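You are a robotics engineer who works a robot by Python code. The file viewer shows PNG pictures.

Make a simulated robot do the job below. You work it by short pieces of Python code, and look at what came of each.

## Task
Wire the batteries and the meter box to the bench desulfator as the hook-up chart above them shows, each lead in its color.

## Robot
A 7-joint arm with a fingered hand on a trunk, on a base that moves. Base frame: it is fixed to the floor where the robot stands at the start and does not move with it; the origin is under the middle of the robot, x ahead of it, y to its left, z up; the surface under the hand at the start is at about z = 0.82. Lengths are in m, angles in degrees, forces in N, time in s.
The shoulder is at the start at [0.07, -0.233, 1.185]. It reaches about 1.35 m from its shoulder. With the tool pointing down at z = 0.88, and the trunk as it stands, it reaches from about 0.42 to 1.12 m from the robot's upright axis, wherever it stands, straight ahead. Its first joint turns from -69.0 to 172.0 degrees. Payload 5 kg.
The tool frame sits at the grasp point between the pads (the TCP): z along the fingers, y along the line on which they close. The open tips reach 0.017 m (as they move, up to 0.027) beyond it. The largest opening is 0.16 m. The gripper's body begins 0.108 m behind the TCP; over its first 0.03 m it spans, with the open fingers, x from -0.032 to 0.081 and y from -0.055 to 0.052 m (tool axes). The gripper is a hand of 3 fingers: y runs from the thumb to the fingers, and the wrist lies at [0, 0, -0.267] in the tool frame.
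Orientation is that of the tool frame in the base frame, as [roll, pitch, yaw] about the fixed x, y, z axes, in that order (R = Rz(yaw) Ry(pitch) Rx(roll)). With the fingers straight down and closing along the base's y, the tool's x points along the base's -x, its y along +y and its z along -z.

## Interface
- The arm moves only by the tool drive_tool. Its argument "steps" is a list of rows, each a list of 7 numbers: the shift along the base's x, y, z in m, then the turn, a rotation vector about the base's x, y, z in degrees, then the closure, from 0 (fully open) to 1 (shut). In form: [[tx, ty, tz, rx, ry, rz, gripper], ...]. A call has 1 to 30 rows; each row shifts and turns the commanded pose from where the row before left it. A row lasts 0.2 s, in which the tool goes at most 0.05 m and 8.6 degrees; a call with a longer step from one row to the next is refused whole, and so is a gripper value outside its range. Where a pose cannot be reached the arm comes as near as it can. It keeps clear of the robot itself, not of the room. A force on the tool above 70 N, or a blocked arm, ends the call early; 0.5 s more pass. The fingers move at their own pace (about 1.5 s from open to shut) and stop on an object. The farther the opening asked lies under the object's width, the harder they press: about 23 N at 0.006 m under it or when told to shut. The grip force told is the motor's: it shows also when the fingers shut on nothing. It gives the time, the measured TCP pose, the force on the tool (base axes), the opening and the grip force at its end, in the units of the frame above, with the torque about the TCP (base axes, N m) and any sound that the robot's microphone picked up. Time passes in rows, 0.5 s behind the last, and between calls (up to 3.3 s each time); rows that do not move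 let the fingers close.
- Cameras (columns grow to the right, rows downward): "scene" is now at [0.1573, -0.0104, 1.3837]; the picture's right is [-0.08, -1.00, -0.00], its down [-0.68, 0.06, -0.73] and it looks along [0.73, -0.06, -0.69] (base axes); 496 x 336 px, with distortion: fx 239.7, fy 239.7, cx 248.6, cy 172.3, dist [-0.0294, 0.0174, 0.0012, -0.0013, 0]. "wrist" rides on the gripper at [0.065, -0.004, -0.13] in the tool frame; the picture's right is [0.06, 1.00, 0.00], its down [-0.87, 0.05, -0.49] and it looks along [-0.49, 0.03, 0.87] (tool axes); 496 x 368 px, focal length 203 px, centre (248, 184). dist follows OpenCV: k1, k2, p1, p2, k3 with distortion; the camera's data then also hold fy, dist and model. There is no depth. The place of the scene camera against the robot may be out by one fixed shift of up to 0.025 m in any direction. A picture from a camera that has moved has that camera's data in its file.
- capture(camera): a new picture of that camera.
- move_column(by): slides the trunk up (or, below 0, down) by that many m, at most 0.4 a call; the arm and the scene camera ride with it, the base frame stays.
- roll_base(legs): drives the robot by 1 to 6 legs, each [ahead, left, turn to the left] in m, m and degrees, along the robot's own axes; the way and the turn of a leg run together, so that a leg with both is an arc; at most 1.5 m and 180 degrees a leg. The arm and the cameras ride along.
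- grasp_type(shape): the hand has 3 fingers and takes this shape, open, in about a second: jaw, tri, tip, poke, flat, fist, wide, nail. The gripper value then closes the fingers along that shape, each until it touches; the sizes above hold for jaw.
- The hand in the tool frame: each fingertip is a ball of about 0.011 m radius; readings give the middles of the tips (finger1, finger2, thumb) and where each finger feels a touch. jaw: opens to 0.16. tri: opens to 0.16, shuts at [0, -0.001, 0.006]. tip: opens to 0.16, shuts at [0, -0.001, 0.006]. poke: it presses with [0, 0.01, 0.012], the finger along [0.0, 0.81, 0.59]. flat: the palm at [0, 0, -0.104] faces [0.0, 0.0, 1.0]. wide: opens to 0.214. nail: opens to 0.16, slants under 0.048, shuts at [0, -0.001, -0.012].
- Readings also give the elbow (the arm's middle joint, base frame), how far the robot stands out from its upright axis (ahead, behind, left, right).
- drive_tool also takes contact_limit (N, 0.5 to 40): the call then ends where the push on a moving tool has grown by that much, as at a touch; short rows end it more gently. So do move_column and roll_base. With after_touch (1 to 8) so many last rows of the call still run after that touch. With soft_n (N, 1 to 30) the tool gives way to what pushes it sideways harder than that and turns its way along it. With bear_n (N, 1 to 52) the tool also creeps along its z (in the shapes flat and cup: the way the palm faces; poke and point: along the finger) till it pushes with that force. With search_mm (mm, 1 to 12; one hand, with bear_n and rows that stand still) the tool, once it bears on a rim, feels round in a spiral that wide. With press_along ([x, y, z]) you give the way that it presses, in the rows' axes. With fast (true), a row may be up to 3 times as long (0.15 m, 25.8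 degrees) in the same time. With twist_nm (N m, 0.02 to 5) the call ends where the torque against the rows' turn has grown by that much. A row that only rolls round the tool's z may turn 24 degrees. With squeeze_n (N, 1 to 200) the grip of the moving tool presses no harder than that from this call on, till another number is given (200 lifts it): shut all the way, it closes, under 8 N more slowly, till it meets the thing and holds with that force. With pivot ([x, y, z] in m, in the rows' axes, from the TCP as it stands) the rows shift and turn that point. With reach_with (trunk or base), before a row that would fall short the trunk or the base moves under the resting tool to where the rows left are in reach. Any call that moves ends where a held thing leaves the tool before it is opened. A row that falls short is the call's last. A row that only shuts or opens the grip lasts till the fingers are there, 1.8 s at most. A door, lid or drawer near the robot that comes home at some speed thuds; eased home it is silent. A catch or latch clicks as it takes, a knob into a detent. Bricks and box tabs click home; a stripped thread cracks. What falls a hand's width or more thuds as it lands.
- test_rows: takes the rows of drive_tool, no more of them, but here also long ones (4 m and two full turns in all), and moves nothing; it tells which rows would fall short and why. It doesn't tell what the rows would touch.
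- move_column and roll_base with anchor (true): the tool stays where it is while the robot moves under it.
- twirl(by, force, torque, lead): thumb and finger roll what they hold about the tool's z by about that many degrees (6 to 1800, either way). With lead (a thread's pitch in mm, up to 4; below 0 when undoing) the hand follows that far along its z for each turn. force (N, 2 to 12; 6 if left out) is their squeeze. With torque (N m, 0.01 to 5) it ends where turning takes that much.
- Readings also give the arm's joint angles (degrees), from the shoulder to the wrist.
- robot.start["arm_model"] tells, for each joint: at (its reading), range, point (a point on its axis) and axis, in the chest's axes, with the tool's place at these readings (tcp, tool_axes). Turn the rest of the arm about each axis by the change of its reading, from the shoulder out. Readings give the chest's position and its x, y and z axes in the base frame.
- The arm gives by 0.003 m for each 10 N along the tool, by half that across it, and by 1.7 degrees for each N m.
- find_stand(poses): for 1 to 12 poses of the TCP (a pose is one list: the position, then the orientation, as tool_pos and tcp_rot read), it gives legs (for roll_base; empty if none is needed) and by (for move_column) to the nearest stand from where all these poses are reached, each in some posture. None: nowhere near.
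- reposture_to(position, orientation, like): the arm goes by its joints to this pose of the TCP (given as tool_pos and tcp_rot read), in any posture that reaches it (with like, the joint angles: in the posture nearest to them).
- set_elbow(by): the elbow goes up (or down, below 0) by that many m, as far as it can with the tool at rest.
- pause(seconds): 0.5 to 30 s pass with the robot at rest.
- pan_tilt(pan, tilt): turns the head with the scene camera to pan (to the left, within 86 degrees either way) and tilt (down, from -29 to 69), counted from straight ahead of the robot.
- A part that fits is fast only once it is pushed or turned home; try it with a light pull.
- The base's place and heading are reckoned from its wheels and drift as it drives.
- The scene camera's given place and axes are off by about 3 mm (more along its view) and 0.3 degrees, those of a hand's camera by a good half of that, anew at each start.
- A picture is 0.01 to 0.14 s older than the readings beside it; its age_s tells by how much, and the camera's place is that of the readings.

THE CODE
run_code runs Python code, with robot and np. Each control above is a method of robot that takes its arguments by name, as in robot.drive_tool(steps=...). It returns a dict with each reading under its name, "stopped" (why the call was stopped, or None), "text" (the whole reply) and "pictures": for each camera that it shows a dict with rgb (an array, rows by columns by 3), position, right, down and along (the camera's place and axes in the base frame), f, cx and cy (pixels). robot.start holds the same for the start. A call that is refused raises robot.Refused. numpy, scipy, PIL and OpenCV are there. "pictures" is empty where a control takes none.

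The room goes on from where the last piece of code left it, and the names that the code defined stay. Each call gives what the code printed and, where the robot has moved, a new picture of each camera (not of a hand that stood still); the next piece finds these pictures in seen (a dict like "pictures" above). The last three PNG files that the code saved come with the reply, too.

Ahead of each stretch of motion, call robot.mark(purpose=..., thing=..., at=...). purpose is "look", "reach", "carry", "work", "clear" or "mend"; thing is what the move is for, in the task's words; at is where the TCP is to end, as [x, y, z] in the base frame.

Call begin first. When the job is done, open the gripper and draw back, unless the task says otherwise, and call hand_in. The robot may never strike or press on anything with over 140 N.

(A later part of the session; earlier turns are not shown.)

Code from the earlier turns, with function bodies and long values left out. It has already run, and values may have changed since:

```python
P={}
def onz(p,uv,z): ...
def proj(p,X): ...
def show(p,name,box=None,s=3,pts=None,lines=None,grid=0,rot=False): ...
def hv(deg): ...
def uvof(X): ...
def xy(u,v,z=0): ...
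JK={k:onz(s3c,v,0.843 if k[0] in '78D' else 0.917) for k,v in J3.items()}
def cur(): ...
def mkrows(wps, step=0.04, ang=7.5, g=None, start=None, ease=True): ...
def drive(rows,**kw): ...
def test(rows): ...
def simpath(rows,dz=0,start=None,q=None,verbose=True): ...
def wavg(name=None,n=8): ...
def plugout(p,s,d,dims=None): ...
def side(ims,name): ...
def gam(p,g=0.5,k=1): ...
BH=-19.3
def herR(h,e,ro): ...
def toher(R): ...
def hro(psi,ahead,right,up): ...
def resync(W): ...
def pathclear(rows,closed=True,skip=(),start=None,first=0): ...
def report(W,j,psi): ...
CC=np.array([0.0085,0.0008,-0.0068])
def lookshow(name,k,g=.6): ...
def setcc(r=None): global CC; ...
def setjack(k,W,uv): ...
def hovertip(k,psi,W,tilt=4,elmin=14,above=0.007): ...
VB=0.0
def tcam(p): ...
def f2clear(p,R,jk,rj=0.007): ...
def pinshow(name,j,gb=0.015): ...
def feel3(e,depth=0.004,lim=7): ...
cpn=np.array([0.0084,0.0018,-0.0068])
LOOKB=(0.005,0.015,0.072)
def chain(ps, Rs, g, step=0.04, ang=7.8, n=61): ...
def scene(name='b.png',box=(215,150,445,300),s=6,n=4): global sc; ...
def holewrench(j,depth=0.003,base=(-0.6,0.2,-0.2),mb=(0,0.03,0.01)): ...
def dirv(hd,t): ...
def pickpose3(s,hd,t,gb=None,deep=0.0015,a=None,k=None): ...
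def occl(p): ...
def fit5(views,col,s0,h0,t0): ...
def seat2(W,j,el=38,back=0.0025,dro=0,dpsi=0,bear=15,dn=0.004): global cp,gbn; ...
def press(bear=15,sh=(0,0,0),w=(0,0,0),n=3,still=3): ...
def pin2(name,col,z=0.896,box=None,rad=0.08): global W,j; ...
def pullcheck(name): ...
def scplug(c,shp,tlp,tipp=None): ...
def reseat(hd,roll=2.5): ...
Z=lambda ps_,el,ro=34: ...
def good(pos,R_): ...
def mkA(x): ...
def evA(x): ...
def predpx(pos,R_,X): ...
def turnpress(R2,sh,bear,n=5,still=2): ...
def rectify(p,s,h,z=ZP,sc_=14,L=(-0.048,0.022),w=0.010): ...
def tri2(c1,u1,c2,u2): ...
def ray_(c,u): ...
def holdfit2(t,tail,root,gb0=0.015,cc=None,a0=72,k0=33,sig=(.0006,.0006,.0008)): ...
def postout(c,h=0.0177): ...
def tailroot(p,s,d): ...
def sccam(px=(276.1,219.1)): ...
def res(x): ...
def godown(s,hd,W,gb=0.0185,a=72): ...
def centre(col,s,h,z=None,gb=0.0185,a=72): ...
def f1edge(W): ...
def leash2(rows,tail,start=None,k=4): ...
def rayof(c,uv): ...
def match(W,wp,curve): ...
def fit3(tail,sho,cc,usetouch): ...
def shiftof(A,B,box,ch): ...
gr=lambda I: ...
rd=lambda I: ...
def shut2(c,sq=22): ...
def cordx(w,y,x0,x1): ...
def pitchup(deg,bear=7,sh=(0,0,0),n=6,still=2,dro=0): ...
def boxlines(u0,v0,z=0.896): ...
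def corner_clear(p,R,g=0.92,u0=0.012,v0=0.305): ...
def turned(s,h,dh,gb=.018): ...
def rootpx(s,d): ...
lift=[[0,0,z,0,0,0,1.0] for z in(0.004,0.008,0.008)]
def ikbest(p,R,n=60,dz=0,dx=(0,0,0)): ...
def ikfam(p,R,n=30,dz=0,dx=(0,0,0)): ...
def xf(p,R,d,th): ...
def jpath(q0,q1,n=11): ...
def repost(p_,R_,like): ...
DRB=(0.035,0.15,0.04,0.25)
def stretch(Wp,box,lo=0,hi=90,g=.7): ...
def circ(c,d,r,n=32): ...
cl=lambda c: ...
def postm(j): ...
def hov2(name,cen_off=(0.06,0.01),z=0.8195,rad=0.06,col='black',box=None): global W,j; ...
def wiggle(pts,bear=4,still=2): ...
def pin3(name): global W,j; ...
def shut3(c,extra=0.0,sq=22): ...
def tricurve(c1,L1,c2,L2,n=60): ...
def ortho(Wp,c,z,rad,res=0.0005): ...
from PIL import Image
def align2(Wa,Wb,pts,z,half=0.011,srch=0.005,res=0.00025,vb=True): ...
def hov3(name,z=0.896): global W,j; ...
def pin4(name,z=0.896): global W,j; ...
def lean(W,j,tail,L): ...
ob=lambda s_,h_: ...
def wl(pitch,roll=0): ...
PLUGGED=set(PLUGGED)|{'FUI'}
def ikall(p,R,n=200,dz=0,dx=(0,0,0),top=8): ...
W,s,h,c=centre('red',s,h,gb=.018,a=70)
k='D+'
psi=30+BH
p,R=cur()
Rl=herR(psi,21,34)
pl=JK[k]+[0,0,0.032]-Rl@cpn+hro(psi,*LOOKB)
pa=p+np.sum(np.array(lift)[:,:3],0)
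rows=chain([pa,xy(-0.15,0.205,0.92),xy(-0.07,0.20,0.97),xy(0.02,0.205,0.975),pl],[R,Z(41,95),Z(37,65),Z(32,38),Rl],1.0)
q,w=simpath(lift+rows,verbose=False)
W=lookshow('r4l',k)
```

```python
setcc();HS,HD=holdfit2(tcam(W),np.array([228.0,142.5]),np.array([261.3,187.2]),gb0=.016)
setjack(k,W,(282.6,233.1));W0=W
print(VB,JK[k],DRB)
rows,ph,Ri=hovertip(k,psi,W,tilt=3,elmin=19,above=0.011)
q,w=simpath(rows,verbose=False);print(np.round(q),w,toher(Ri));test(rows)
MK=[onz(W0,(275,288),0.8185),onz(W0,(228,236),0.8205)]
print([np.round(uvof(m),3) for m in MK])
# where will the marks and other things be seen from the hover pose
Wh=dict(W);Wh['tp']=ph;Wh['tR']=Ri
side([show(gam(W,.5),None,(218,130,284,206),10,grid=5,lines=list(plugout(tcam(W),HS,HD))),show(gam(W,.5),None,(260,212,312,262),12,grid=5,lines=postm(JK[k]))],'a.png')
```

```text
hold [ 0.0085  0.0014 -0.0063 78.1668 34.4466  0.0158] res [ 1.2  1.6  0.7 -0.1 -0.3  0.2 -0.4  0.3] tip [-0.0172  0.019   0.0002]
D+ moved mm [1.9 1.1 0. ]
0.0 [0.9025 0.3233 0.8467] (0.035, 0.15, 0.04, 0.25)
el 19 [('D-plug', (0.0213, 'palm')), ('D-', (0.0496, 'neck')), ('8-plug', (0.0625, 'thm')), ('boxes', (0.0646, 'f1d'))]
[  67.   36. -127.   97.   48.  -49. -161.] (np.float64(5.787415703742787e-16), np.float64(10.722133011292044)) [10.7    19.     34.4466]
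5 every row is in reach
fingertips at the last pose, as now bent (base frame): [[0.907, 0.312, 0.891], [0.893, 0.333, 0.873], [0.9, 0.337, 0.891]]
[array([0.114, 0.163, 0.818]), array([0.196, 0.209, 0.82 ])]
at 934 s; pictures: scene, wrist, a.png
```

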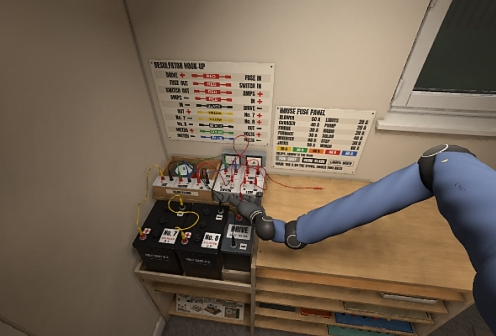

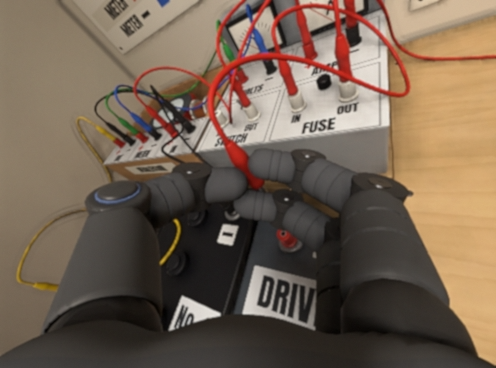

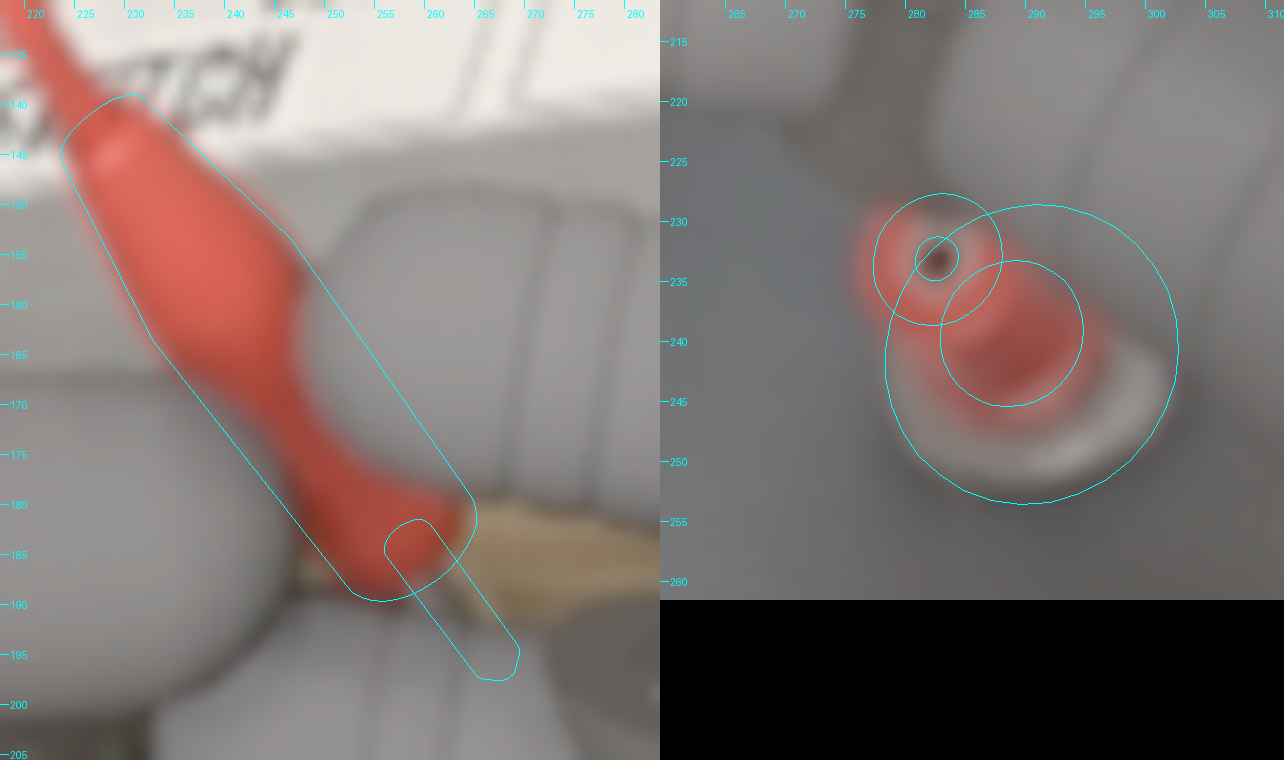

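```python
rows,ph,Ri=hovertip(k,psi,W,tilt=3,elmin=17,above=0.009)
ph=ph+hro(psi,0.0012,-0.0013,0)
rows=mkrows([(ph+[0,0,0.02],Ri),(ph,Ri)],step=0.02,start=resync(W))
q,w=simpath(rows,verbose=False);print(np.round(q),w)
r=drive(rows,contact_limit=6)
W=wavg('r4v',16)
print([np.round(proj(W,m)) for m in MK])
show(gam(W,.6),'c.png',s=2.5,grid=20,lines=postm(JK[k]),pts=MK)
e=report(W,JK[k],psi)
side([show(gam(W,.5),None,(218,130,300,226),8,grid=5,lines=postm(JK[k])+list(plugout(tcam(W),HS,HD))),show(gam(W,.5),None,(218,130,300,226),8,grid=5)],'a.png')
```

```text
el 17 [('D-plug', (0.0182, 'palm')), ('D-', (0.0465, 'neck')), ('8-plug', (0.064, 'thm')), ('boxes', (0.0656, 'f1d'))]
[  66.   35. -128.   96.   52.  -48. -163.] (np.float64(3.985486107782798e-16), np.float64(8.6177891604909))
pos [0.9118, 0.3318, 0.8794] rot [-118.7, -52.2, -55.8] F [0.1, 0.7, 0.5] M [-0.02, 0.04, -0.01] open 0.0 gf 9.6 q [65.1, 35.4, -126.5, 96.0, 51.8, -47.6, -164.6] STOP: None
    fingertips: [[0.0154, 0.0113, -0.0104], [-0.0162, 0.0033, -0.0137], [-0.0001, -0.0096, -0.0127]]
    touch: [[0.0114, 0.005, -0.009], -, [0.0038, -0.0028, -0.0077]]
    joints allow a turn about the tool's z of: [360.0, -20.0]
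[array([262., 282.]), array([210., 220.])]
tip->jack ahead -3.8 right -0.5 down 8.8 mm pin lean ahead -5.2 right 0.2 deg
at 938 s; pictures: scene, wrist, c.png, a.png
```

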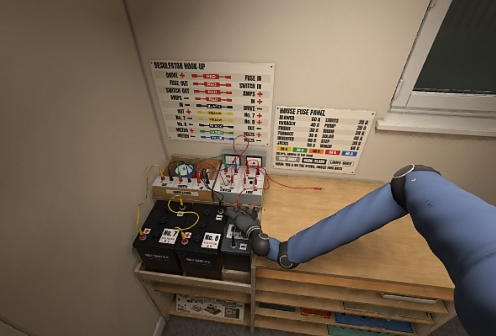

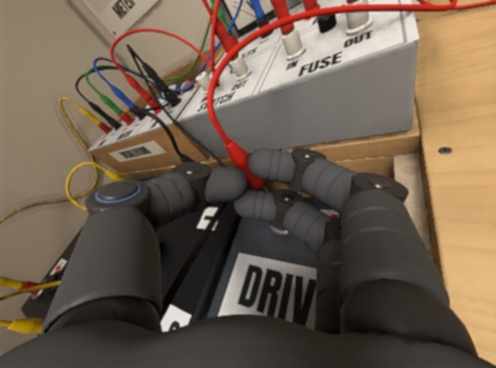

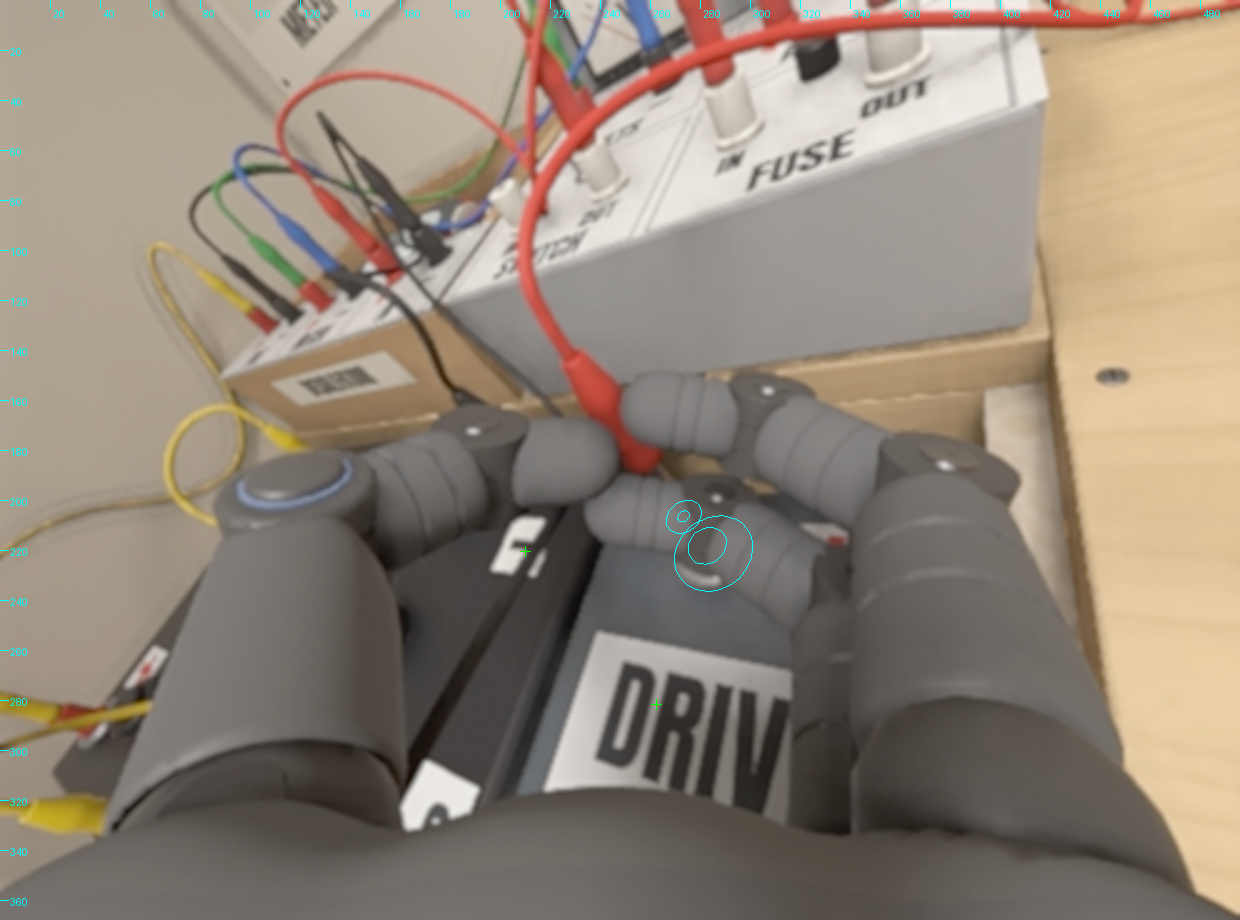

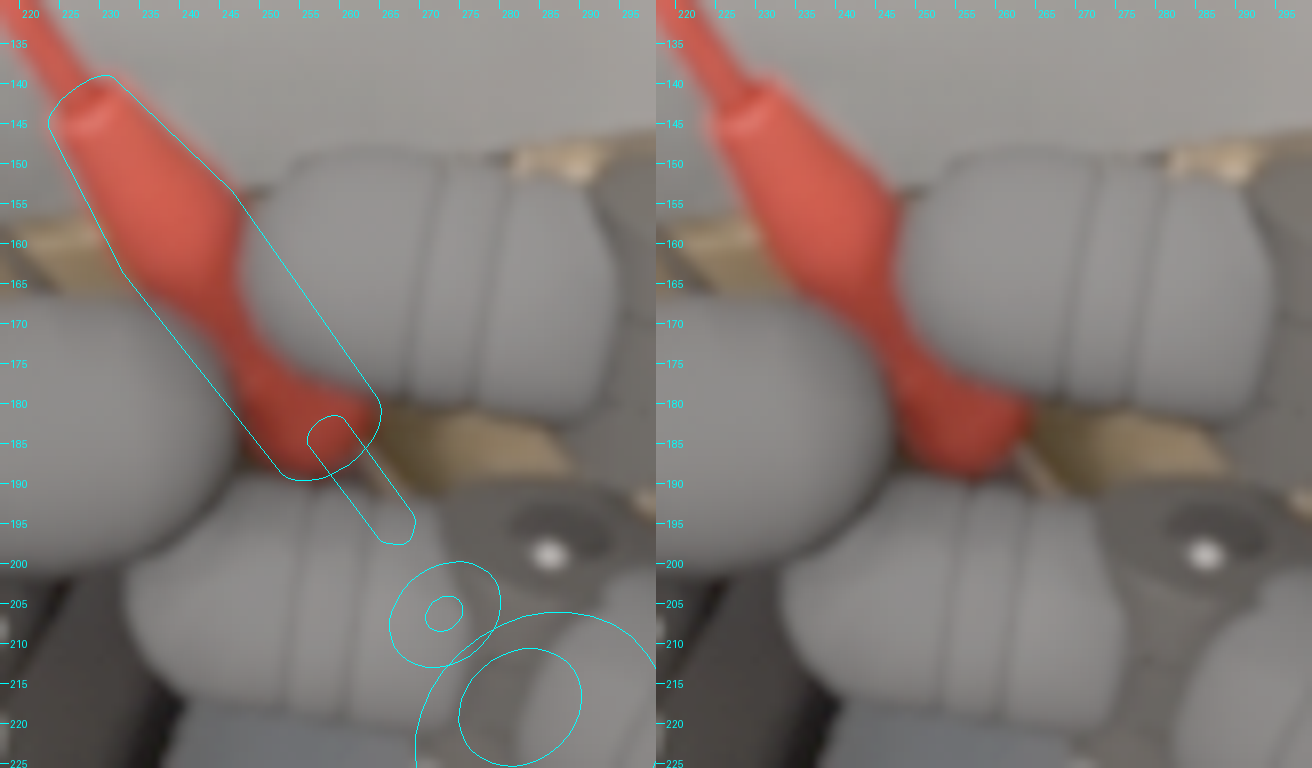

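```python
MK=[xy(0.114,0.163,0.8185),xy(0.095,0.160,0.8185),xy(0.125,0.175,0.8185)]
for z in(0.8145,0.8185,0.8225):
    dx=align2(W0,W,MK,z);print(z,np.round(dx*1e3,2));report(W,JK[k]+dx,psi)
import cv2
A=ortho(W0,xy(0.105,0.195,0),0.8185,0.05,0.0002);B=ortho(W,xy(0.105,0.195,0),0.8185,0.05,0.0002)
g=lambda a:Image.fromarray(np.clip(255*(a/255.)**.55,0,255).astype('u1'))
side([g(A),g(B)],'a.png')
```

```text
patch [0.114 0.163] [1.11 0.14] ncc 0.98
  patch [0.095 0.16 ] [ 1.03 -0.09] ncc 0.97
  patch [0.125 0.175] [1.11 0.14] ncc 0.99
0.8145 [1.08 0.07 0.  ]
tip->jack ahead -2.7 right -0.4 down 8.8 mm pin lean ahead -5.2 right 0.2 deg
  patch [0.114 0.163] [ 0.71 -0.25] ncc 0.98
  patch [0.095 0.16 ] [ 0.47 -0.17] ncc 0.97
  patch [0.125 0.175] [ 0.39 -0.4 ] ncc 0.98
0.8185 [ 0.52 -0.27  0.  ]
tip->jack ahead -3.4 right -0.2 down 8.8 mm pin lean ahead -5.2 right 0.2 deg
  patch [0.114 0.163] [ 0.07 -0.55] ncc 0.98
  patch [0.095 0.16 ] [ 0.15 -0.32] ncc 0.97
  patch [0.125 0.175] [-0.01 -0.79] ncc 0.98
0.8225 [ 0.07 -0.56  0.  ]
tip->jack ahead -3.9 right 0.0 down 8.8 mm pin lean ahead -5.2 right 0.2 deg
at 938 s; pictures: a.png
```

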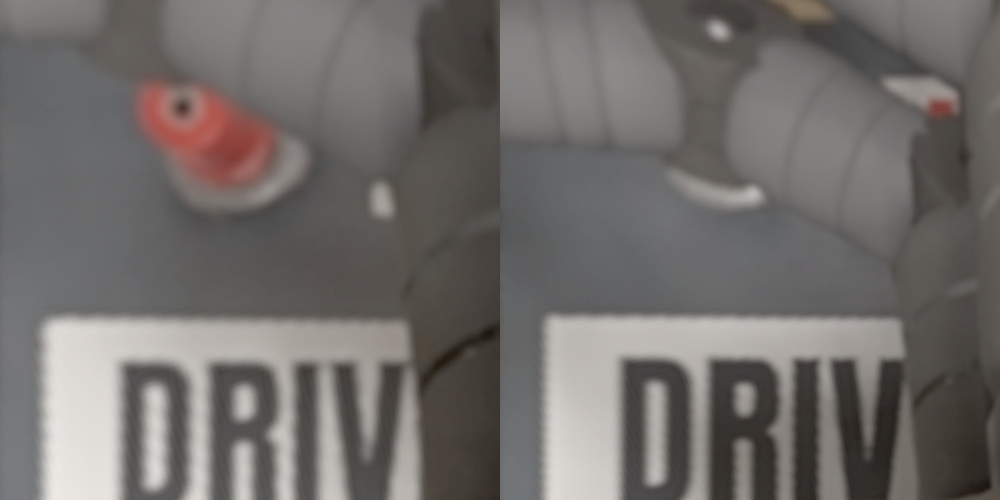

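```python
dx=align2(W0,W,MK,0.8185,vb=False);j=JK[k]+dx;e=report(W,j,psi)
robot.mark(purpose="carry",thing="red plug into DRIVE +",at=list(map(float,cur()[0]+e-[0,0,0.005])))
r=feel3(e+hro(psi,0.0012,-0.0015,0),0.006,4)
W=wavg('r4f',16);dx=align2(W0,W,MK,0.8185,vb=False);j=JK[k]+dx;e=report(W,j,psi);print(f2clear(W['tp'],W['tR'],j))
side([show(gam(W,.5),None,(218,130,300,226),8,grid=5,lines=postm(j)+list(plugout(tcam(W),HS,HD))),show(gam(W,.5),None,(218,130,300,226),8,grid=5)],'a.png')
```

```text
tip->jack ahead -3.4 right -0.2 down 8.8 mm pin lean ahead -5.2 right 0.2 deg
pos [0.9088, 0.3305, 0.8689] rot [-118.9, -52.2, -55.6] F [-2.3, -0.8, 0.9] M [0.02, 0.06, -0.04] open 0.0 gf 20.5 q [64.4, 34.7, -127.1, 94.9, 52.4, -47.5, -164.2] STOP: stopped in row 12: the force on the tool changed by as much as was asked; the commanded pose now lies on the row's line, as far along as the tool got
    fingertips: [[0.0154, 0.0113, -0.0104], [-0.0147, 0.0018, -0.0149], [-0.0002, -0.0093, -0.0126]]
    touch: [[0.0107, 0.005, -0.0082], -, [0.0024, -0.0031, -0.0063]]
    joints allow a turn about the tool's z of: [360.0, -20.0]
    stopped in row 12: the force on the tool changed by as much as was asked; the commanded pose now lies on the row's line, as far along as the tool got
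tip->jack ahead 0.8 right 0.9 down -1.9 mm pin lean ahead -5.3 right 0.3 deg
(np.float64(1.5), 'f2d')
at 940 s; pictures: scene, wrist, a.png
```

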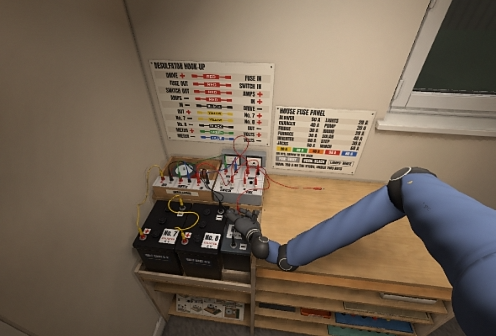

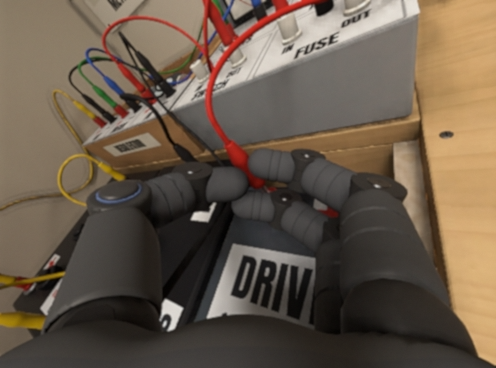

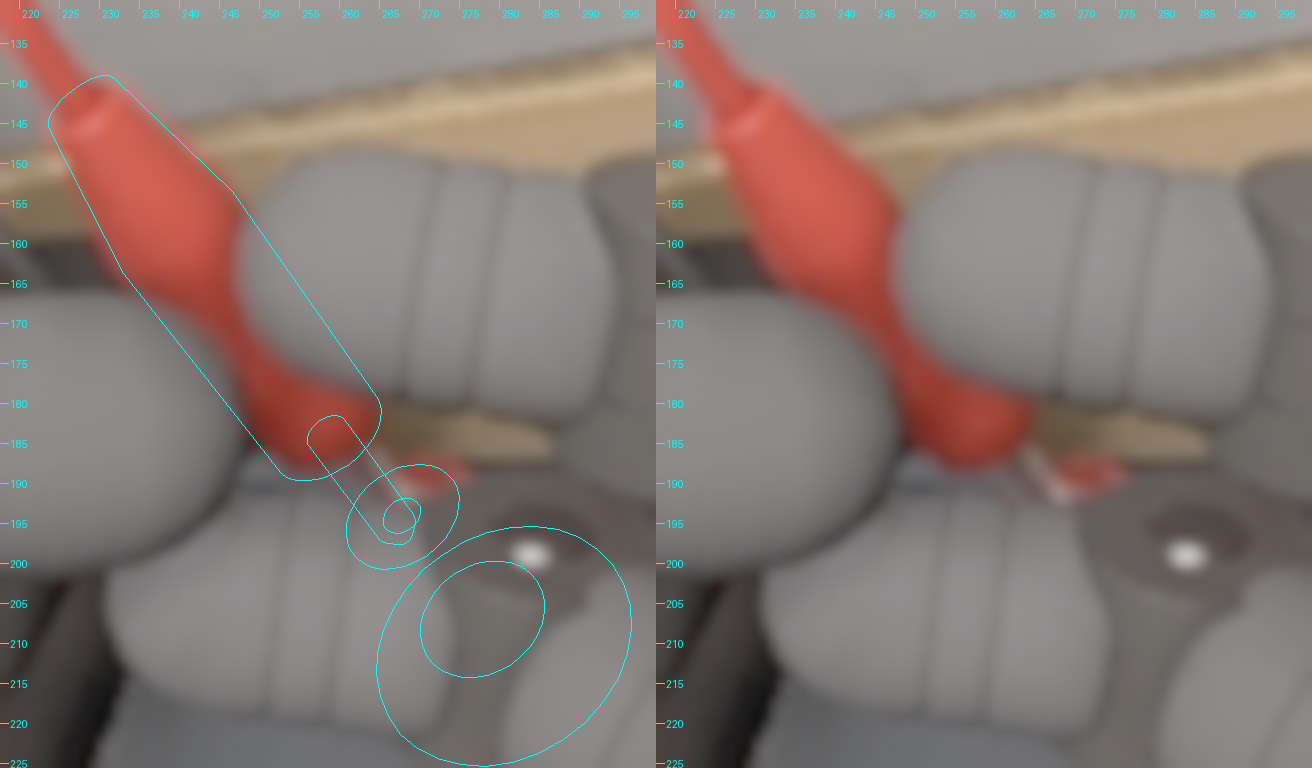

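```python
W=wavg('r4f1',30)
side([show(stretch(W,None,hi=110),None,(250,172,290,204),18,grid=5),show(stretch(P['r4v'],None,hi=110),None,(250,172,290,204),18,grid=5)],'a.png')
```

```text
at 940 s; pictures: a.png
```

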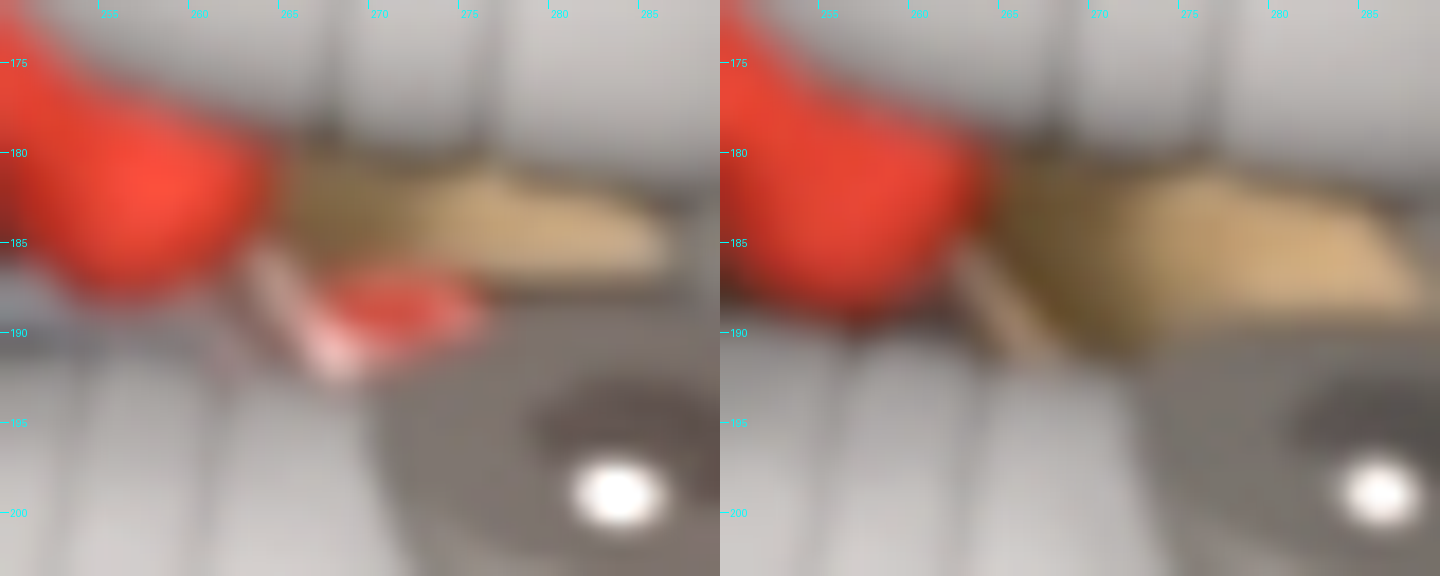

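```python
z0=cur()[0][2]
robot.mark(purpose="work",thing="press the red plug home in DRIVE +",at=list(map(float,cur()[0]-[0,0,0.012])))
pitchup(9,3,sh=hro(psi,-0.0008,0,0),n=5,still=1)
W=wavg('r4f2',20);dx=align2(W0,W,MK,0.8185,vb=False);j=JK[k]+dx;print(f2clear(W['tp'],W['tR'],j))
pw=W['tp']+W['tR']@CC;print('pinch rel jack',np.round([(pw-j)@hv(psi),(pw-j)@hv(psi-90),pw[2]-j[2]],4))
side([show(gam(W,.5),None,(218,130,284,206),10,grid=5,lines=postm(j)[:2]),show(stretch(W,None,hi=130),None,(248,170,288,205),18,grid=5)],'a.png')
```

```text
pos [0.9092, 0.3316, 0.8645] rot [-130.7, -47.8, -46.5] F [2.2, 0.1, 2.6] M [0.0, -0.05, -0.01] open 0.0 gf 18.2 q [67.0, 37.7, -122.7, 98.7, 33.1, -49.9, -153.6] STOP: None
    fingertips: [[0.0154, 0.0113, -0.0104], [-0.0143, 0.002, -0.0137], [0.0002, -0.0098, -0.0127]]
    touch: [[0.0108, 0.004, -0.0066], -, [0.0041, -0.004, -0.0072]]
    joints allow a turn about the tool's z of: [360.0, -40.0]
(np.float64(1.8), 'f2d')
pinch rel jack [ 0.0037 -0.002   0.0267]
at 942 s; pictures: scene, wrist, a.png
```

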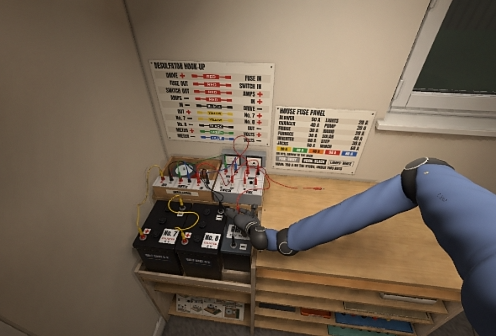

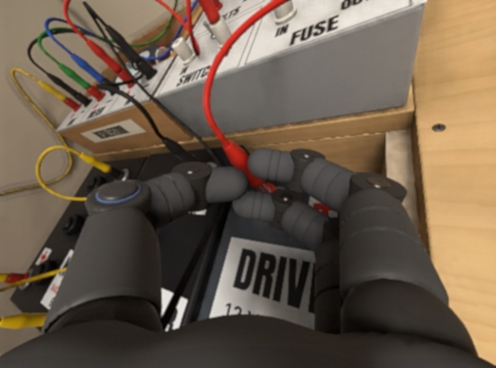

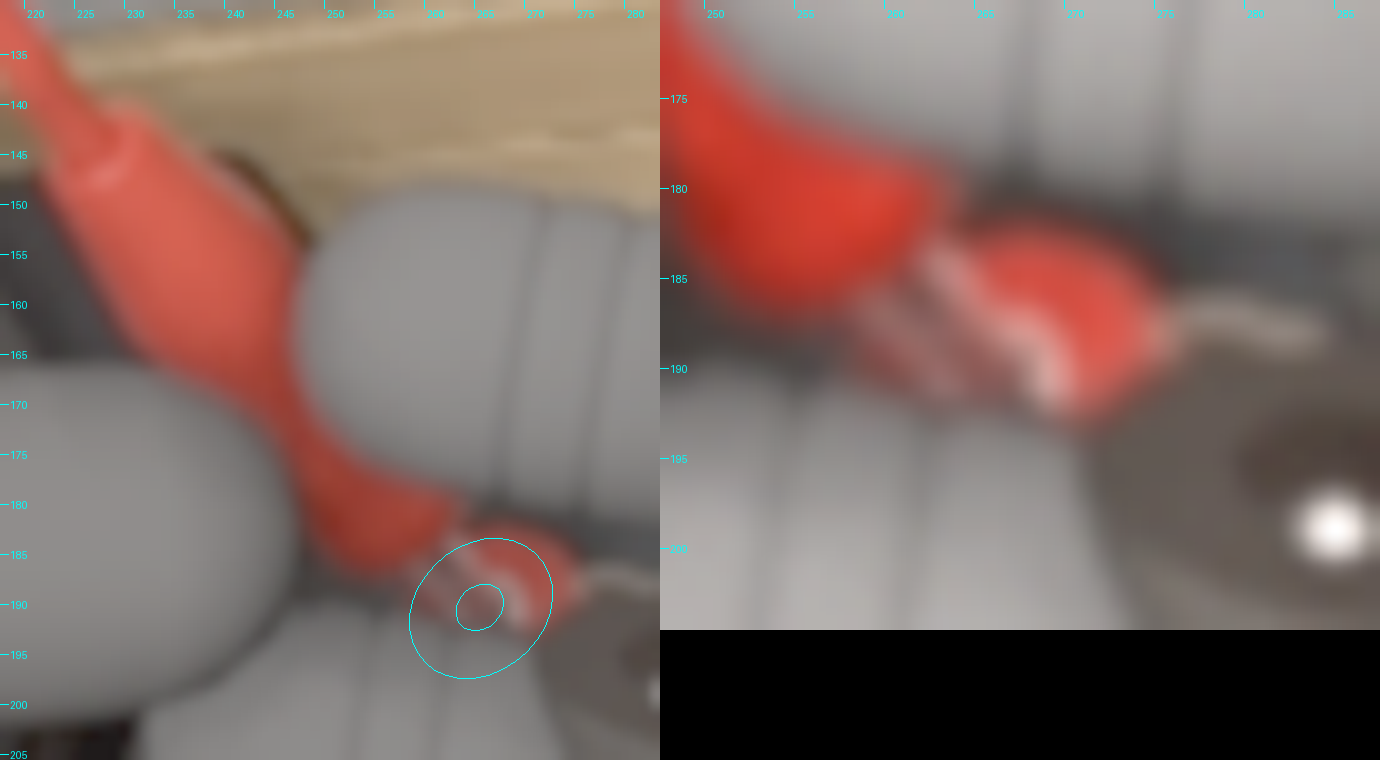

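```python
setcc();HS,HD=holdfit2(tcam(W),np.array([226.8,144.0]),np.array([260.6,185.6]),gb0=.0158,a0=72)
jj=onz(W,(265.5,190.8),JK[k][2]);print(jj-j)
lean(W,jj,np.array([226.8,144.0]),0.052)
p,R=W['tp'],W['tR']
print('shoulder rel jack',[(round((p+R@HS-jj)@v*1e3,1)) for v in (hv(psi),hv(psi-90),np.array([0,0,1]))],'dir',[(round(np.degrees(np.arcsin((R@HD)@v)),1)) for v in (hv(psi),hv(psi-90))])
print(toher(R),holewrench(jj))
jl=onz(W,(265.5,190.8),JK[k][2]-0.002);lean(W,jl,np.array([226.8,144.0]),0.052)
```

```text
hold [ 0.0083  0.0011 -0.0062 72.8021 34.8966  0.0151] res [ 1.   1.2  0.6 -0.2 -0.2  0.2 -0.3  0.3] tip [-0.0161  0.0181  0.003 ]
[-0.0004  0.0001  0.    ]
L 52 top leans ahead 9.3 right -1.2 deg
shoulder rel jack [np.float64(2.5), np.float64(-0.9), np.float64(11.6)] dir [np.float64(-8.7), np.float64(0.5)]
F [ 2.8 -0.1  2.8] M at hole [ 0.025 -0.038 -0.043]
[10.9383 25.8853 34.4608] (array([ 2.8, -0.1,  2.8]), array([ 0.0249, -0.0379, -0.0434]))
L 52 top leans ahead 10.9 right -1.7 deg
at 942 s; pictures: none, as the robot has not moved
```

```python
pitchup(6,5,sh=hro(psi,-0.005,0.0008,0),n=6,still=1)
cp=CC.copy();gbn=0.015
W=wavg('r4f3',20);dx=align2(W0,W,MK,0.8185,vb=False);j=JK[k]+dx;print(f2clear(W['tp'],W['tR'],j))
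pw=W['tp']+W['tR']@CC;print('pinch rel jack',np.round([(pw-j)@hv(psi),(pw-j)@hv(psi-90),pw[2]-j[2]],4));holewrench(j)
side([show(gam(W,.5),None,(218,130,284,206),10,grid=5,lines=postm(j)[:2]),show(stretch(W,None,hi=130),None,(245,168,285,203),18,grid=5)],'a.png')
```

```text
pos [0.9028, 0.329, 0.8601] rot [-137.5, -44.6, -41.6] F [4.1, 1.4, 2.7] M [0.02, -0.13, 0.0] open 0.0 gf 22.3 q [67.7, 39.3, -118.8, 100.6, 19.5, -50.8, -146.4] STOP: None
    fingertips: [[0.0144, 0.0112, -0.0095], [-0.0148, 0.0015, -0.0139], [0.0002, -0.0098, -0.0127]]
    touch: [[0.011, 0.0042, -0.0048], -, [0.0033, -0.0042, -0.0066]]
    joints allow a turn about the tool's z of: [360.0, -50.0]
(np.float64(5.0), 'f2d')
pinch rel jack [-0.0005 -0.0014  0.0233]
F [4.7 1.2 2.9] M at hole [ 0.021 -0.084 -0.043]
at 944 s; pictures: scene, wrist, a.png
```

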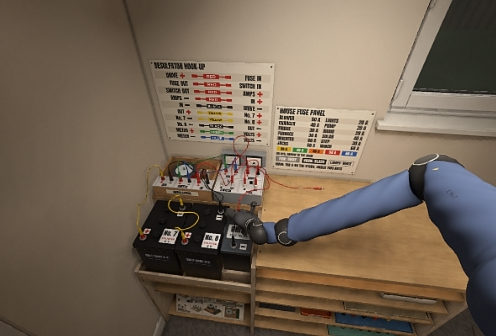

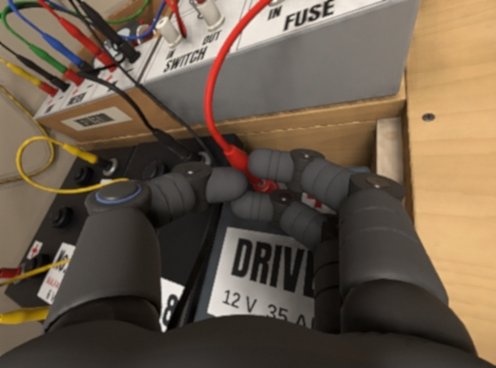

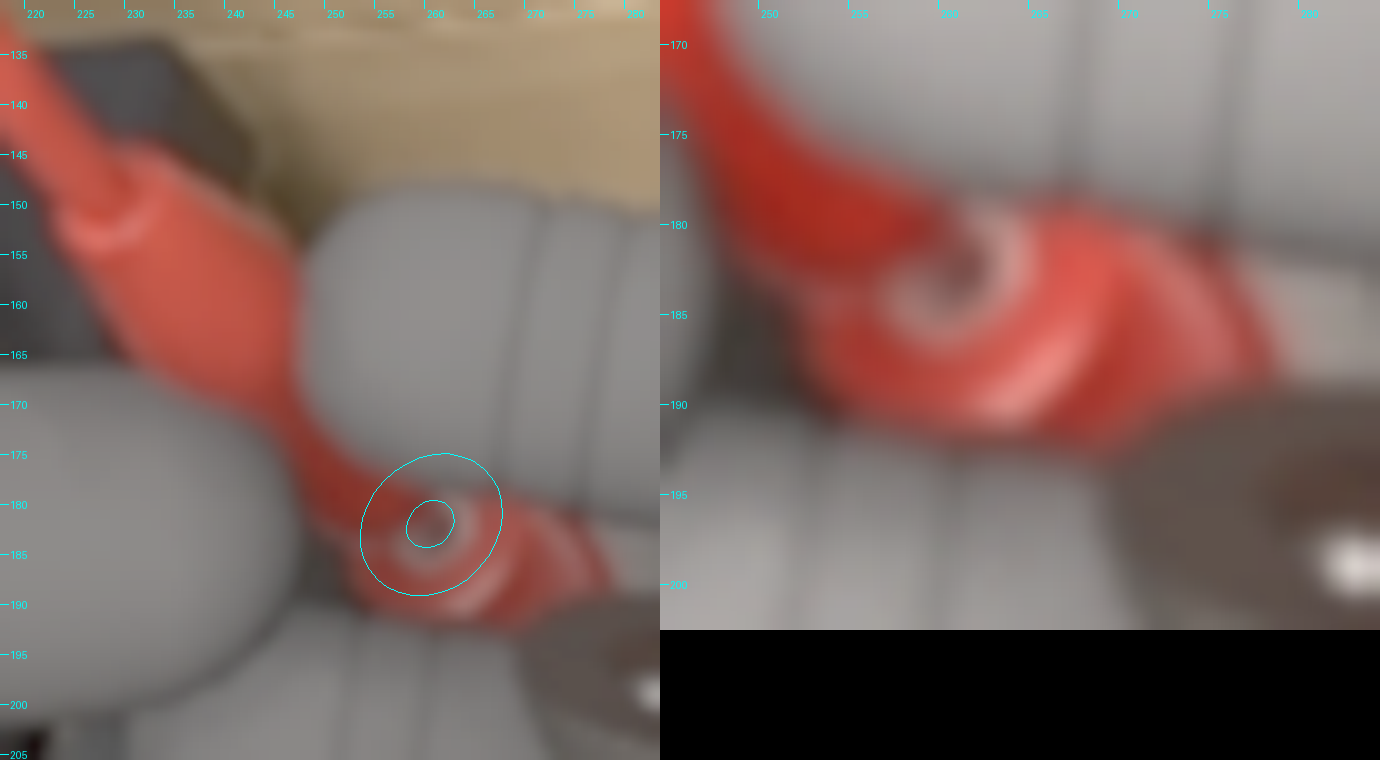

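```python
lean(W,j,np.array([227.7,148.8]),0.048);print(toher(cur()[1]))
sn=press(14,sh=hro(psi,0,0.0004,0),w=wl(-1),n=3,still=5);print(sn)
W=wavg('r4f4',20);dx=align2(W0,W,MK,0.8185,vb=False);j=JK[k]+dx
W=pinshow('r4f4',j,gb=gbn);holewrench(j)
```

```text
L 48 top leans ahead 2.1 right -0.8 deg
[10.9383 31.6656 34.4146]
pos [0.9042, 0.3302, 0.8516] rot [-136.8, -45.0, -42.2] F [2.7, 0.9, 7.1] M [-0.05, -0.03, 0.02] open 0.0 gf 22.0 q [67.1, 38.7, -119.7, 99.5, 22.1, -50.3, -147.5] STOP: None
    mean force: [3.92, -0.07, 8.35]
    fingertips: [[0.0153, 0.0099, -0.0113], [-0.0148, 0.0015, -0.0139], [0.0002, -0.0098, -0.0127]]
    touch: [[0.011, 0.0042, -0.0065], -, [0.0037, -0.0042, -0.0075]]
    joints allow a turn about the tool's z of: [360.0, -50.0]
    heard: snap
True
pinch rel jack mm: ahead -0.7 right -1.6 up 13.5 (np.float64(2.5), 'f2d')
F [3.3 0.7 7.3] M at hole [ 0.001 -0.037 -0.015]
at 946 s; pictures: scene, wrist, a.png
```

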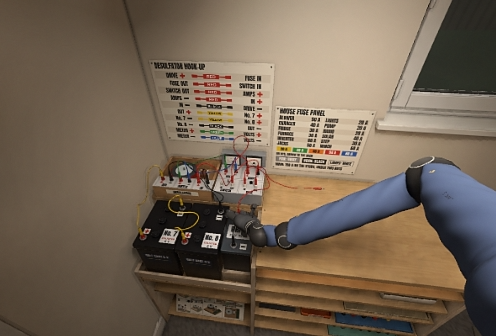

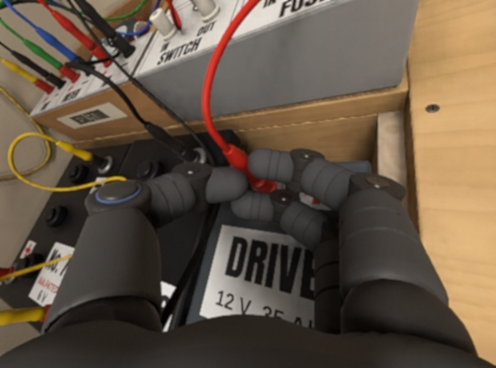

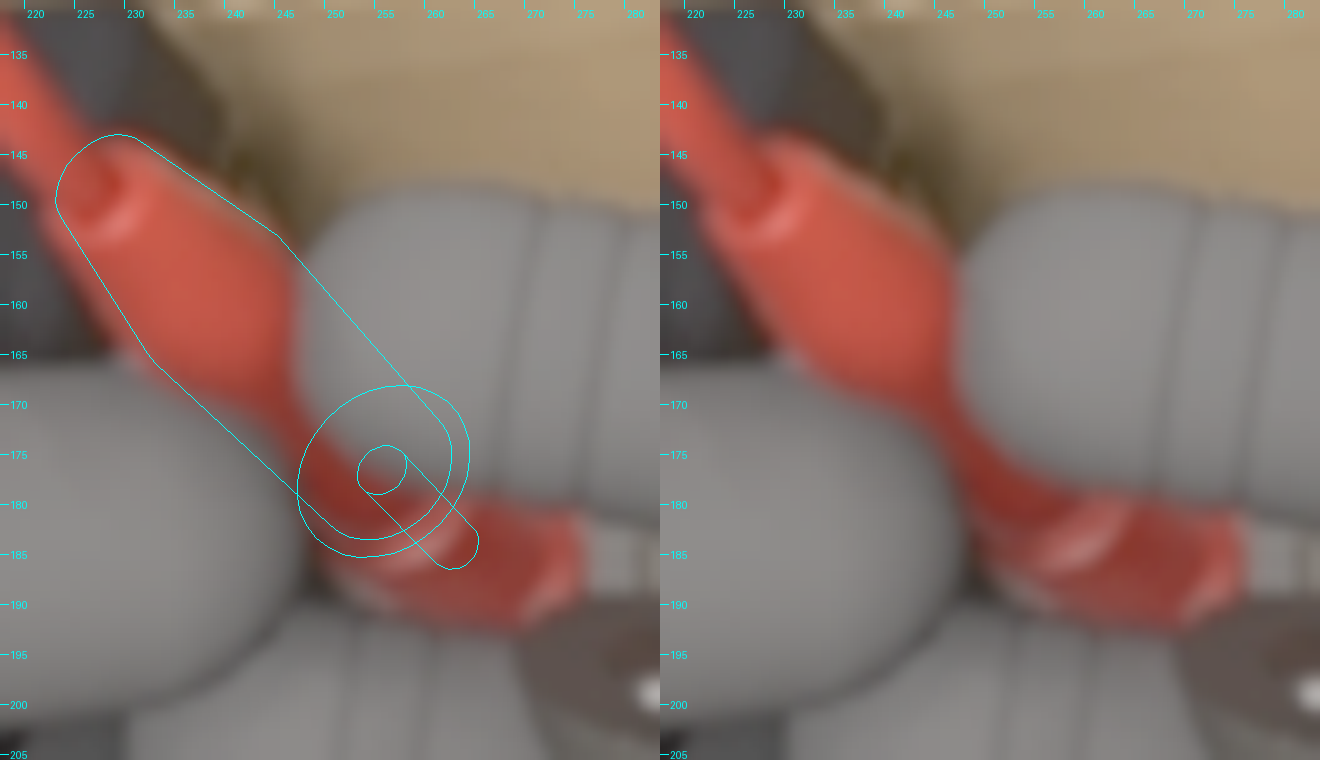

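```python
r=pullcheck('DRIVE +');JK[k]=j.copy();PLUGGED.add('D+')
W=wavg('r4f5',20);dx=align2(W0,W,MK,0.8185,vb=False);W=pinshow('r4f5',j,gb=gbn)
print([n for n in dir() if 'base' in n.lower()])
scene('b.png',(195,140,345,260),8,8)
```

```text
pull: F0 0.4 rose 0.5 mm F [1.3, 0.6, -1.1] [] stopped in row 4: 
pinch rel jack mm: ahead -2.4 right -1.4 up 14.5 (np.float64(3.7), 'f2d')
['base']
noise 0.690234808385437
at 949 s; pictures: scene, wrist, a.png, b.png
```

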